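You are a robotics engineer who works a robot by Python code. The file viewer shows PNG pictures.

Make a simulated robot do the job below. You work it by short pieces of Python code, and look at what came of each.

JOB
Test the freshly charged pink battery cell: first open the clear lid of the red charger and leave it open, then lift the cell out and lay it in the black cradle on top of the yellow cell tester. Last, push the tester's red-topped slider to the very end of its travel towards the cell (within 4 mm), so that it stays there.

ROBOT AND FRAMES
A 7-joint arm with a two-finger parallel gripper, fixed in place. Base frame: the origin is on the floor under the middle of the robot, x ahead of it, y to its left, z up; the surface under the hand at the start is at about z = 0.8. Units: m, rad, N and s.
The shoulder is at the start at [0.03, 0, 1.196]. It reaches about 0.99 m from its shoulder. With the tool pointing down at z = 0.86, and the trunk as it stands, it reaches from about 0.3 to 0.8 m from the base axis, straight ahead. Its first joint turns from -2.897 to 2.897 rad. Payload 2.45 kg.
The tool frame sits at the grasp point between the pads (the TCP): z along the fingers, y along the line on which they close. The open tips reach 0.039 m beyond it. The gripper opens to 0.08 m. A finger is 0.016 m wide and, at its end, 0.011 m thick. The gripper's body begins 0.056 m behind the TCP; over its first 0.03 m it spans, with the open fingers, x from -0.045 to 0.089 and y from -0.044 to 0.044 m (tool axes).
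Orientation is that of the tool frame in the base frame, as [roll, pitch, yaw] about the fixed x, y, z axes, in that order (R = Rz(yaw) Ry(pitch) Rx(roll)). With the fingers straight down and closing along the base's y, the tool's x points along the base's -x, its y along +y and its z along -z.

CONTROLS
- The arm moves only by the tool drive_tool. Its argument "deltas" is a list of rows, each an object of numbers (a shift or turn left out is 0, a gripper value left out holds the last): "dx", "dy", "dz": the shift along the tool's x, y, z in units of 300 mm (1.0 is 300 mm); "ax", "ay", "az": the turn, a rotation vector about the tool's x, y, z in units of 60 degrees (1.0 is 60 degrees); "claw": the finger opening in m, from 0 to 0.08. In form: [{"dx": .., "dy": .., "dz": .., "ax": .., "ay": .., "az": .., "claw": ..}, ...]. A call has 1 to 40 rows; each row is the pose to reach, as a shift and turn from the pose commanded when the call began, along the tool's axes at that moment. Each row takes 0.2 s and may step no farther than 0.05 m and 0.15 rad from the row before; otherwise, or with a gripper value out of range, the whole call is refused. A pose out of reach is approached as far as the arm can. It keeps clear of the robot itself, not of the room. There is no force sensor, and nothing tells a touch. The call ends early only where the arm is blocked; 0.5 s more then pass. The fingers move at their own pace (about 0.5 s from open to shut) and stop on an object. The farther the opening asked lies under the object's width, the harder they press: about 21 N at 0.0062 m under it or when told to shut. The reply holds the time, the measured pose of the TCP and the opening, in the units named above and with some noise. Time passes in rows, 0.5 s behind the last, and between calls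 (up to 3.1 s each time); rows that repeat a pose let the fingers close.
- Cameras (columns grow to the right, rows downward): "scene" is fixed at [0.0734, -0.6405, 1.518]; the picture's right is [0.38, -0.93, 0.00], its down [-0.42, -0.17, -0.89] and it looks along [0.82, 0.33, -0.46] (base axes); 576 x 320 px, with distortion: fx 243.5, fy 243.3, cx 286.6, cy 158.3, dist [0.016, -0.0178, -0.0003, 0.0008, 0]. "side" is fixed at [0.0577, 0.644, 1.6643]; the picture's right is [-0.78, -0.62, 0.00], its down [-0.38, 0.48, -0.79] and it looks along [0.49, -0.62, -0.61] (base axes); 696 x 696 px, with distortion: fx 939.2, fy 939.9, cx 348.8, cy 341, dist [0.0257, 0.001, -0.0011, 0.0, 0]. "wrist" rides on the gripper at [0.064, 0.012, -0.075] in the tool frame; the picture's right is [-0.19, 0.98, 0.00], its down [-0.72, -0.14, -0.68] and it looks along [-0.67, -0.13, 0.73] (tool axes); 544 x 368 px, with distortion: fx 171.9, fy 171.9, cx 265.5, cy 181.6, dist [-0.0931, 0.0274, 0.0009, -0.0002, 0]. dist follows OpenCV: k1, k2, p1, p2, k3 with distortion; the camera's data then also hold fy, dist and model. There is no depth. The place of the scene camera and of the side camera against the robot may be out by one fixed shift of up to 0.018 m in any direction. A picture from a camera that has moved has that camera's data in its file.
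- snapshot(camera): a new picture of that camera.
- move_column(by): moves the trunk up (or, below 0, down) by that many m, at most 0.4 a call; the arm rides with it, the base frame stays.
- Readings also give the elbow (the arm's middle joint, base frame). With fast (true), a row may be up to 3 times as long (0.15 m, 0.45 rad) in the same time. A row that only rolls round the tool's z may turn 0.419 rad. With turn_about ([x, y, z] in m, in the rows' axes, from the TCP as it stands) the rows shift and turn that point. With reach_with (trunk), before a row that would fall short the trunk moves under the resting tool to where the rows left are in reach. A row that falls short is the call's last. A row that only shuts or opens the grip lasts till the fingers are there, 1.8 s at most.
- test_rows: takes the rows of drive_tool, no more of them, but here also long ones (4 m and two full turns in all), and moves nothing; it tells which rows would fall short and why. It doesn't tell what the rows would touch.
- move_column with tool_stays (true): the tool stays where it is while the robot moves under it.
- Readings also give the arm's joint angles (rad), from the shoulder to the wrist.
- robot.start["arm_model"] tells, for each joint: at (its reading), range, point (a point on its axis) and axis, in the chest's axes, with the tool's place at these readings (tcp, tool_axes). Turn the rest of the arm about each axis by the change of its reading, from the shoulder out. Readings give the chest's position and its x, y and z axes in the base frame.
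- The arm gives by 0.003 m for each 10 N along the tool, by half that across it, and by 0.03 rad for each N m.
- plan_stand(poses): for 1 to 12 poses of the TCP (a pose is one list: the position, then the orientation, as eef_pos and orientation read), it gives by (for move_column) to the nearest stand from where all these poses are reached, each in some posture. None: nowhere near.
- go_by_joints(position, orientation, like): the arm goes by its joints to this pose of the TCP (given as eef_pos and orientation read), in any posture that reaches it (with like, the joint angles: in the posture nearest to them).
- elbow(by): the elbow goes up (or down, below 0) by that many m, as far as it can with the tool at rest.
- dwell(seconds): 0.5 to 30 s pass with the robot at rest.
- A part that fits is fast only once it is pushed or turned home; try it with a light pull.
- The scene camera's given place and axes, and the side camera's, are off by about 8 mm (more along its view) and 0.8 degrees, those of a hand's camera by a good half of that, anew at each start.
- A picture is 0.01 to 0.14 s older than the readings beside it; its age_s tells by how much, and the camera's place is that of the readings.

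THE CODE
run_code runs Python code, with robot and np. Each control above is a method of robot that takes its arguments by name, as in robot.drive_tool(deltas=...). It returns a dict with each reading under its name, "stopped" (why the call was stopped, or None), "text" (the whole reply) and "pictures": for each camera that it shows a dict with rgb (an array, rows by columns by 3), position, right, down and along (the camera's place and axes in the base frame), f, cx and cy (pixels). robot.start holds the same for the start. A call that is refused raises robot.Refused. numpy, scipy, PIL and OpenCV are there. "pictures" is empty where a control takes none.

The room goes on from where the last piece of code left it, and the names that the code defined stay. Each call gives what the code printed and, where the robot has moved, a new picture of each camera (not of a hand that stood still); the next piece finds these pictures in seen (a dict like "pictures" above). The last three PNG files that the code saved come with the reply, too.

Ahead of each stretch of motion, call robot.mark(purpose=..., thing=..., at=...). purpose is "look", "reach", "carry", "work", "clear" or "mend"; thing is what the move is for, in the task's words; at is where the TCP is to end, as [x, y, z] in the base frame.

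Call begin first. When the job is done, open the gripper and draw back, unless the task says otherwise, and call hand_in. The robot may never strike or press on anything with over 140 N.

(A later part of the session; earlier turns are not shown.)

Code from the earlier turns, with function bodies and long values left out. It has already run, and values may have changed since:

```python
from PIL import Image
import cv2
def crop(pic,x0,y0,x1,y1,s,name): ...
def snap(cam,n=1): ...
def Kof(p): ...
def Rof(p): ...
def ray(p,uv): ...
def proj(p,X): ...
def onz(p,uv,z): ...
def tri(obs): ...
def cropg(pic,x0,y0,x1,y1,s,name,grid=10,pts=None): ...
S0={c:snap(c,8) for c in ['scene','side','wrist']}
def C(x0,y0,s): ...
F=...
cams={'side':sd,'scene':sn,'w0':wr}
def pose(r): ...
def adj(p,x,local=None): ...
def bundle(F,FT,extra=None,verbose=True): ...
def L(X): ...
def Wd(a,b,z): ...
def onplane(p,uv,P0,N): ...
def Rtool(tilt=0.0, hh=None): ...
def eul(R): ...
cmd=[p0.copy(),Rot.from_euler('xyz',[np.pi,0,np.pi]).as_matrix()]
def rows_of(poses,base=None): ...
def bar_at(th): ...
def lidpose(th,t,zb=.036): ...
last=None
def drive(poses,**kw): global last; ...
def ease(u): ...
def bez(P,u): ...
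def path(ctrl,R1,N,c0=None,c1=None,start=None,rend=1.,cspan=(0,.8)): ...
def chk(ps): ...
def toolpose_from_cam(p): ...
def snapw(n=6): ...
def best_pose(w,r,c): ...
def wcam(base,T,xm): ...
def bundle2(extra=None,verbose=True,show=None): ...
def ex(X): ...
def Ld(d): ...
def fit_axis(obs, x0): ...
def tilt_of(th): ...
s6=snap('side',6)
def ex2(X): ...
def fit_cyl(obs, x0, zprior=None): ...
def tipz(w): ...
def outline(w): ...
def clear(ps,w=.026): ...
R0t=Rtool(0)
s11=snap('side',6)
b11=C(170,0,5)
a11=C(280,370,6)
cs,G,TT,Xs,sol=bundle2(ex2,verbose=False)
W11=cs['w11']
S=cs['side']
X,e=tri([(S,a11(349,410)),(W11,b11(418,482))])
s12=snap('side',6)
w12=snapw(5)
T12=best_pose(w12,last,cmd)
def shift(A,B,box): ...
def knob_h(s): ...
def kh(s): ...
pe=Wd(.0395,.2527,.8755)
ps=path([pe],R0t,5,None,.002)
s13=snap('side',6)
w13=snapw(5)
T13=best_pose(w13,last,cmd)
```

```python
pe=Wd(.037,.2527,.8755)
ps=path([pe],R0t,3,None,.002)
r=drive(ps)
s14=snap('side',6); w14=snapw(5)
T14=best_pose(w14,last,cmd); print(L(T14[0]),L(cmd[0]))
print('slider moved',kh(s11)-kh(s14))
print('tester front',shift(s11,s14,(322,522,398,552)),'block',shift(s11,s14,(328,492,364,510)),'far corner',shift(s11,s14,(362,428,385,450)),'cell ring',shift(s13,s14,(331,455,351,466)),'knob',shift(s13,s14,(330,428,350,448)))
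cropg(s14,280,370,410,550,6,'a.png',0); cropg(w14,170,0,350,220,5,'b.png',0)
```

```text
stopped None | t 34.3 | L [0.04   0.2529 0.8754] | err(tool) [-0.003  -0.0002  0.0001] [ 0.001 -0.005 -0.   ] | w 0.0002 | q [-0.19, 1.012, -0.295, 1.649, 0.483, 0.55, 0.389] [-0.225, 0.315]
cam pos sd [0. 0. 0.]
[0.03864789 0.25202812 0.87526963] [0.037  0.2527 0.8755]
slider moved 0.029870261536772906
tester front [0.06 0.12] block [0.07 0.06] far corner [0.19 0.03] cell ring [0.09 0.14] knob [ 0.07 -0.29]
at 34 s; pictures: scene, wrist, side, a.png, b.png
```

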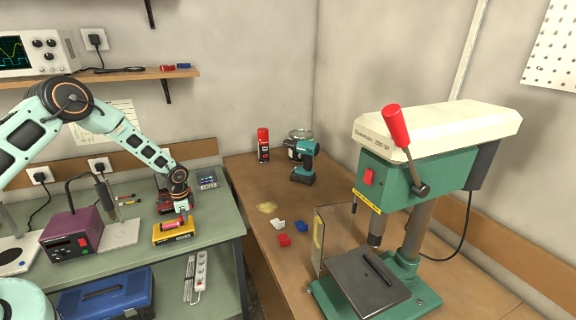

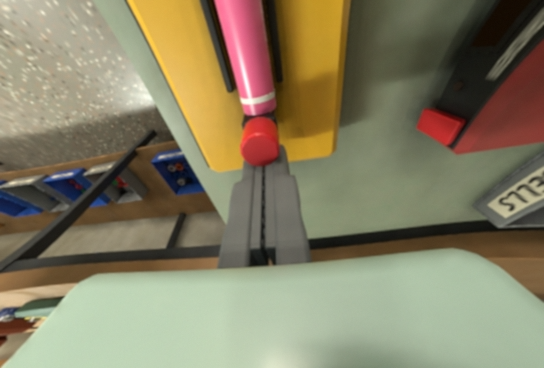

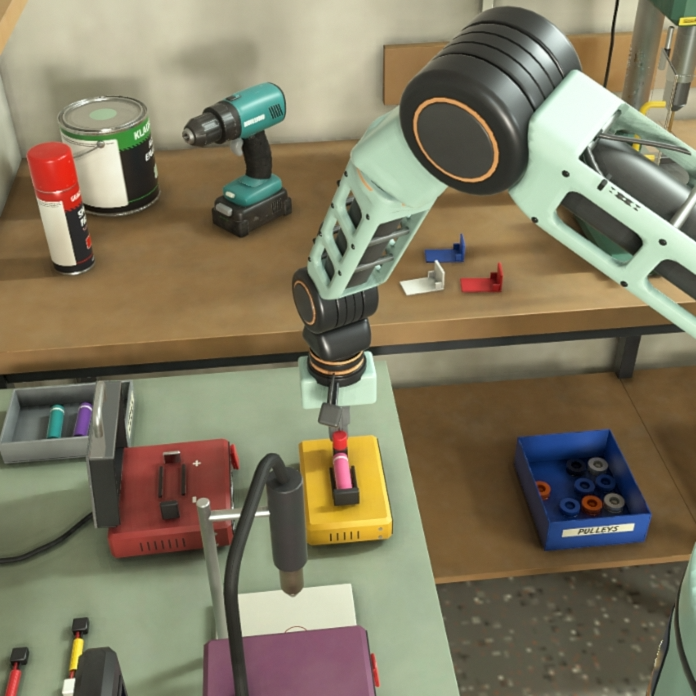

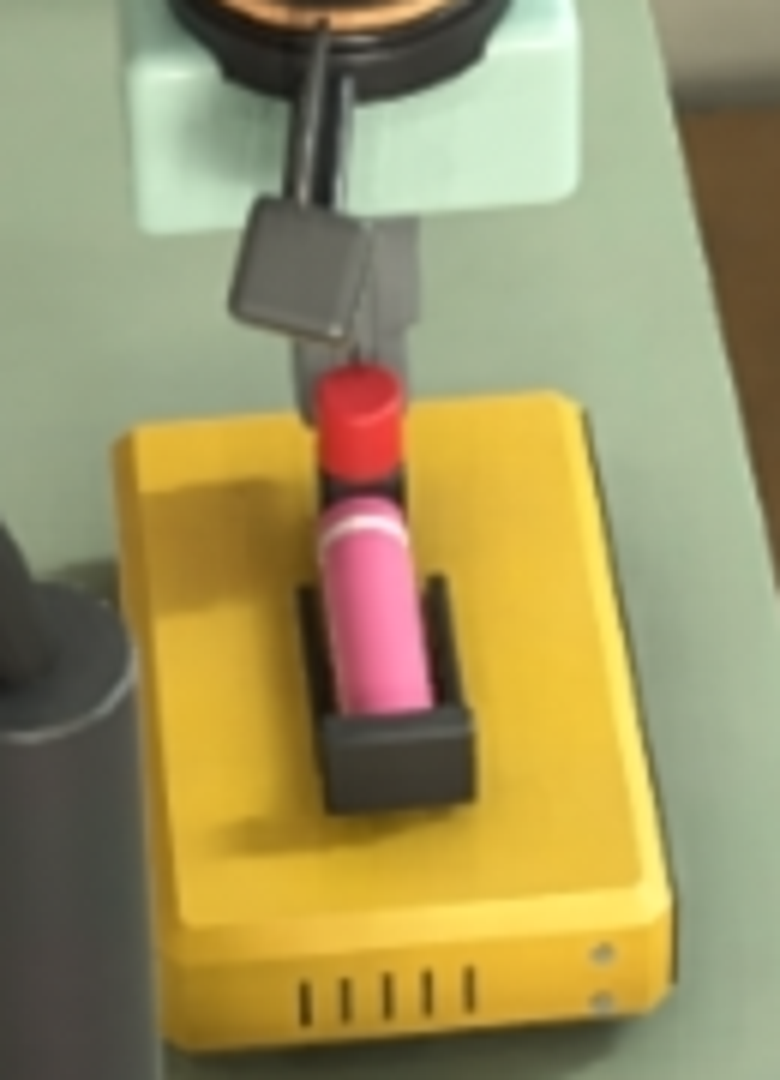

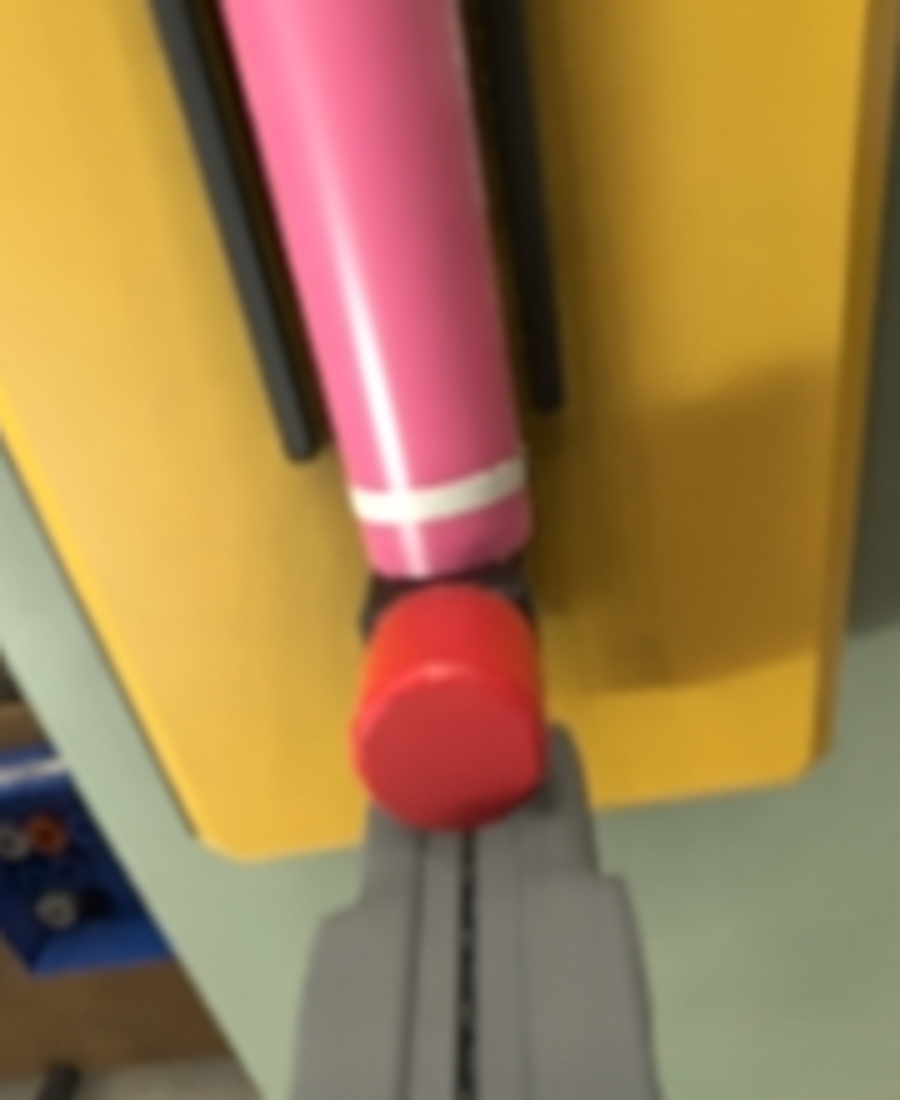

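```python
pf=Wd(.075,.27,1.02)
ps=path([Wd(.068,.2527,.878),Wd(.075,.258,.93),pf],R0t,10,None,.002)
cl=[None,None,None,None,.02,.04,.06,.08,.08,.08]
ps=[(p,R,c) for (p,R,_),c in zip(ps,cl)]
chk(ps); print([L(p).round(3).tolist() for p,_,_ in ps])
robot.mark(purpose='clear',thing="tester's red-topped slider",at=pf.tolist())
r=drive(ps)
s15=snap('side',6); w15=snapw(5)
print('slider moved',kh(s11)-kh(s15))
print('tester front',shift(s11,s15,(322,522,398,552)),'cell ring',shift(s14,s15,(331,455,351,466)),'knob',shift(s14,s15,(331,440,350,452)))
cropg(s15,70,360,410,570,4,'a.png',0); cropg(w15,180,0,480,180,4,'b.png',0)
d=np.abs(s15['rgb'].astype(int)-S0['side']['rgb']).sum(2); Image.fromarray(np.clip(d*2,0,255).astype(np.uint8)).save('c.png')
```

```text
10 rows; max step 0.0237 0.0
[[0.041, 0.253, 0.876], [0.052, 0.253, 0.882], [0.062, 0.255, 0.897], [0.068, 0.257, 0.917], [0.072, 0.26, 0.941], [0.074, 0.263, 0.964], [0.075, 0.266, 0.986], [0.075, 0.268, 1.003], [0.075, 0.269, 1.016], [0.075, 0.27, 1.02]]
stopped None | t 37.6 | L [0.0757 0.2698 1.0183] | err(tool) [-0.0007  0.0002  0.0017] [-0.001 -0.003 -0.002] | w 0.0798 | q [-0.183, 0.787, -0.387, 1.628, 0.382, 0.796, 0.408] [-0.225, 0.315]
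cam pos sd [0. 0. 0.]
slider moved 0.02769416361894303
tester front [0.01 0.07] cell ring [0.05 0.05] knob [0.24 0.47]
at 38 s; pictures: scene, wrist, side, a.png, b.png, c.png
```

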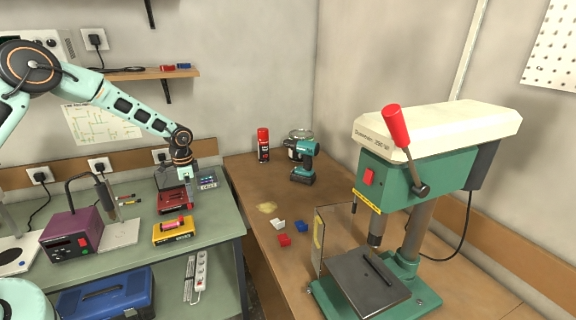

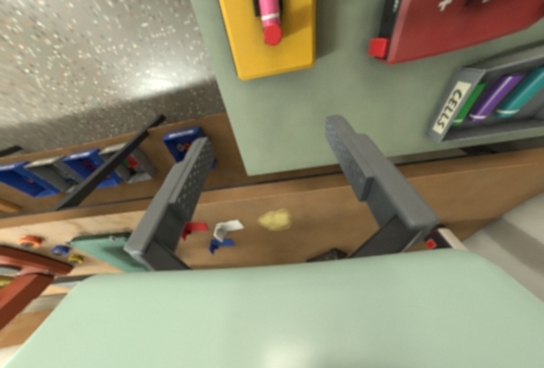

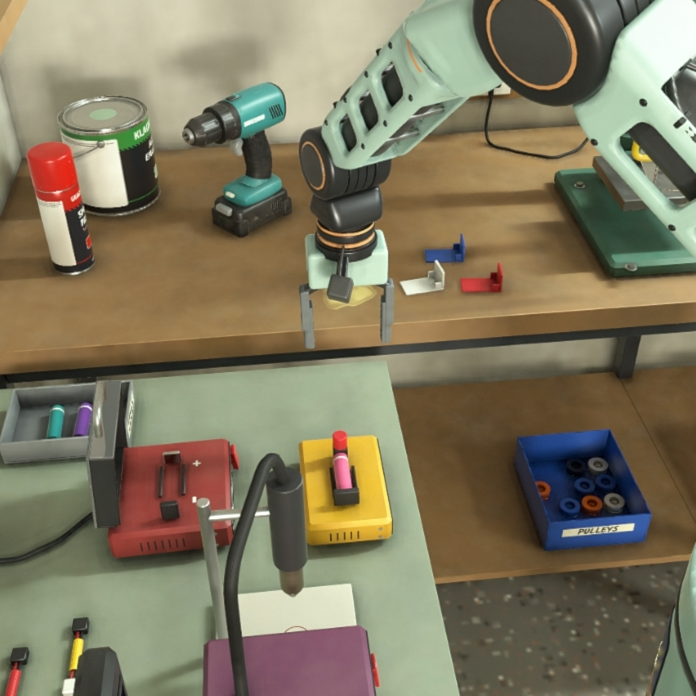

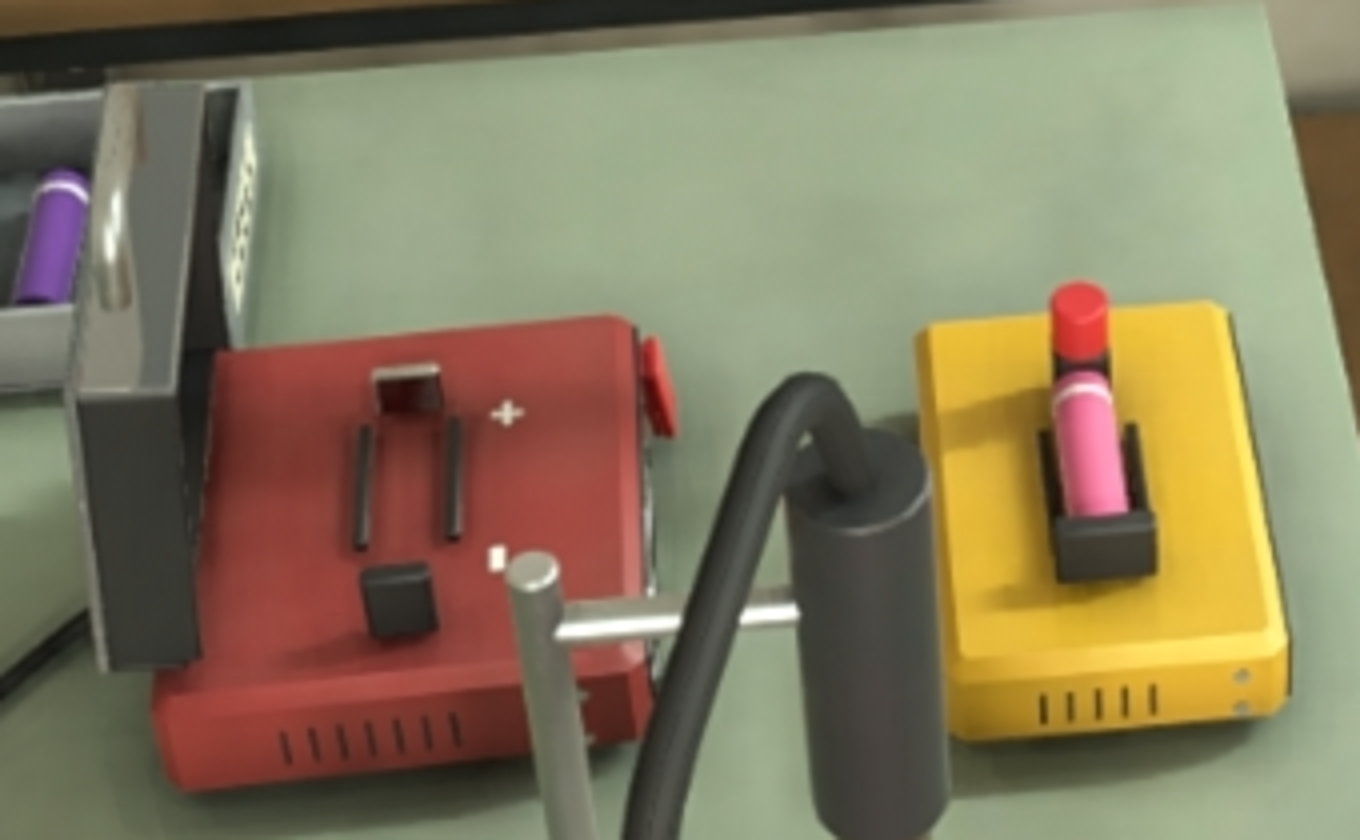

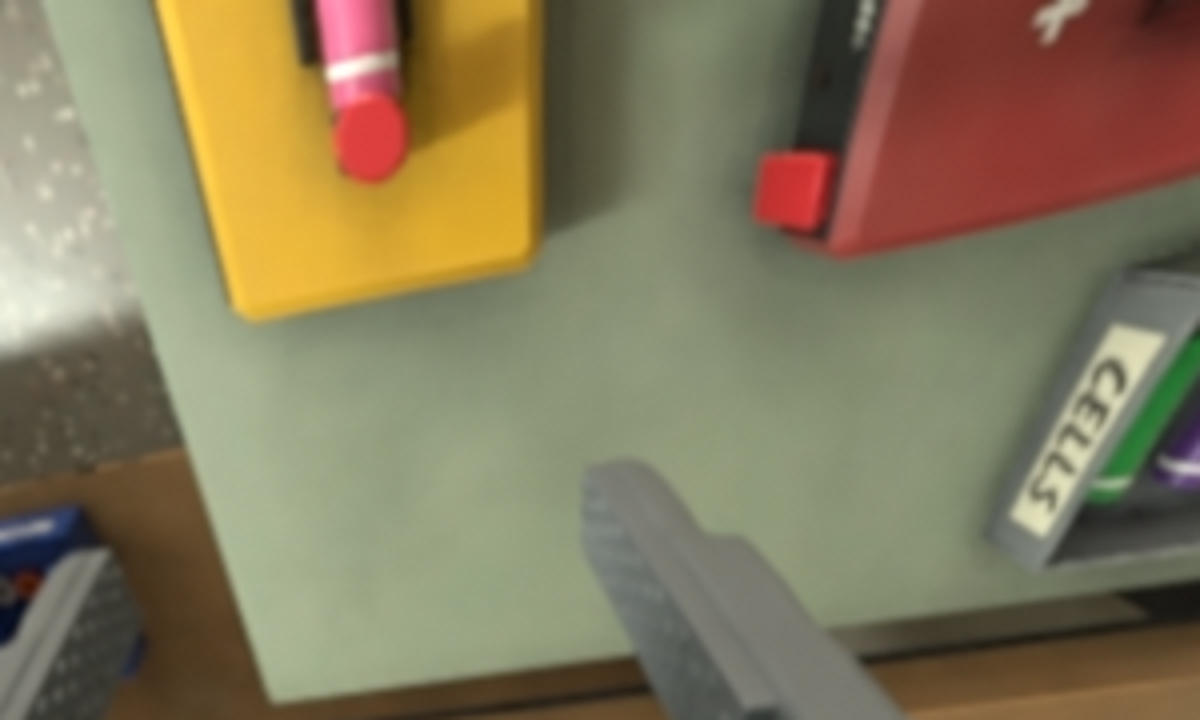

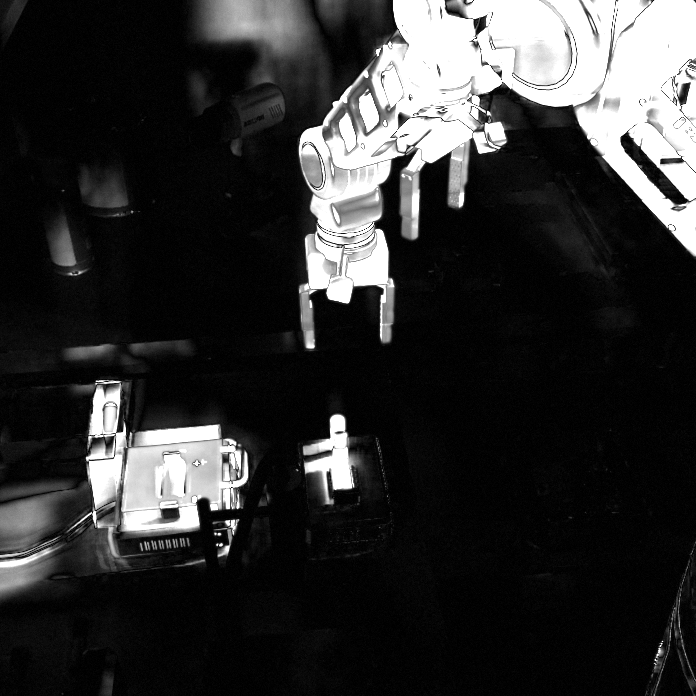

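```python
def edges(s):
    im=s['rgb'][408:460,337:343].astype(float).mean(1); rg=(im[:,0]-im[:,1])/(im[:,0]+im[:,1]+1)
    i=np.argmax(rg>.3); top=408+i-1+(.3-rg[i-1])/(rg[i]-rg[i-1])
    R_=im[:,0]; j=i+8
    while R_[j]>130: j+=1
    return round(top,2),round(408+j-1+(R_[j-1]-130)/(R_[j-1]-R_[j]),2)
for nm,s in[('start',S0['side']),('pushed',s13),('pressed',s14),('released',s15)]: print(nm,edges(s))
im=np.concatenate([s['rgb'][420:475,322:362] for s in(s13,s14,s15)],1); Image.fromarray(im).resize((1200,550),Image.BICUBIC).save('a.png')
print('lid',shift(s6,s15,(84,440,120,530)))
```

```text
start (np.float64(415.47), np.float64(433.88))
pushed (np.float64(430.24), np.float64(449.75))
pressed (np.float64(430.33), np.float64(449.79))
released (np.float64(430.61), np.float64(449.74))
lid [-0.02  0.02]
at 38 s; pictures: a.png
```

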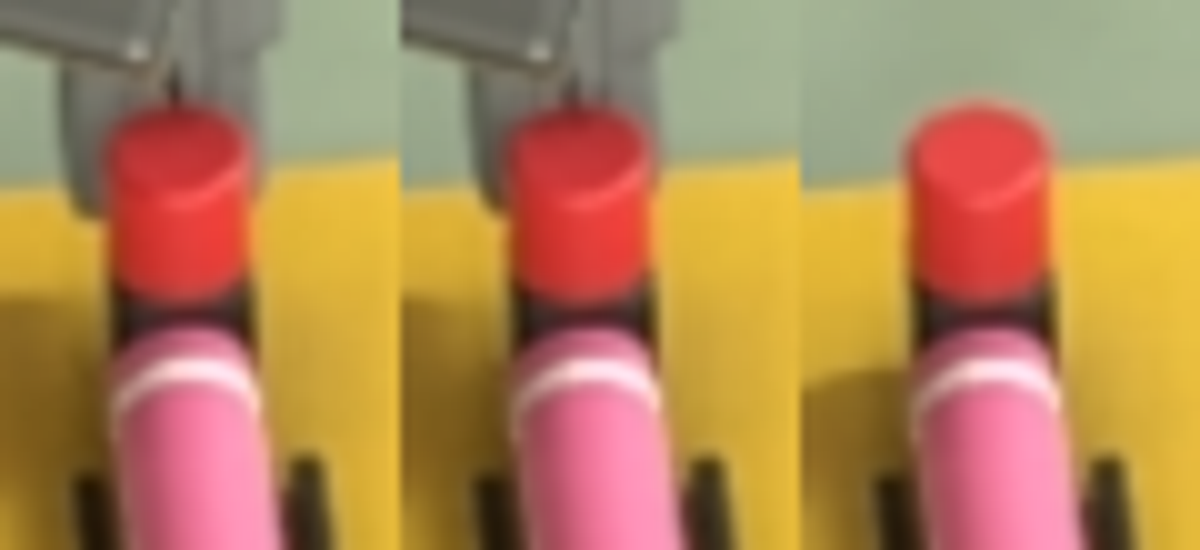

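Request:
hand_in()

```text
Handed in.
```

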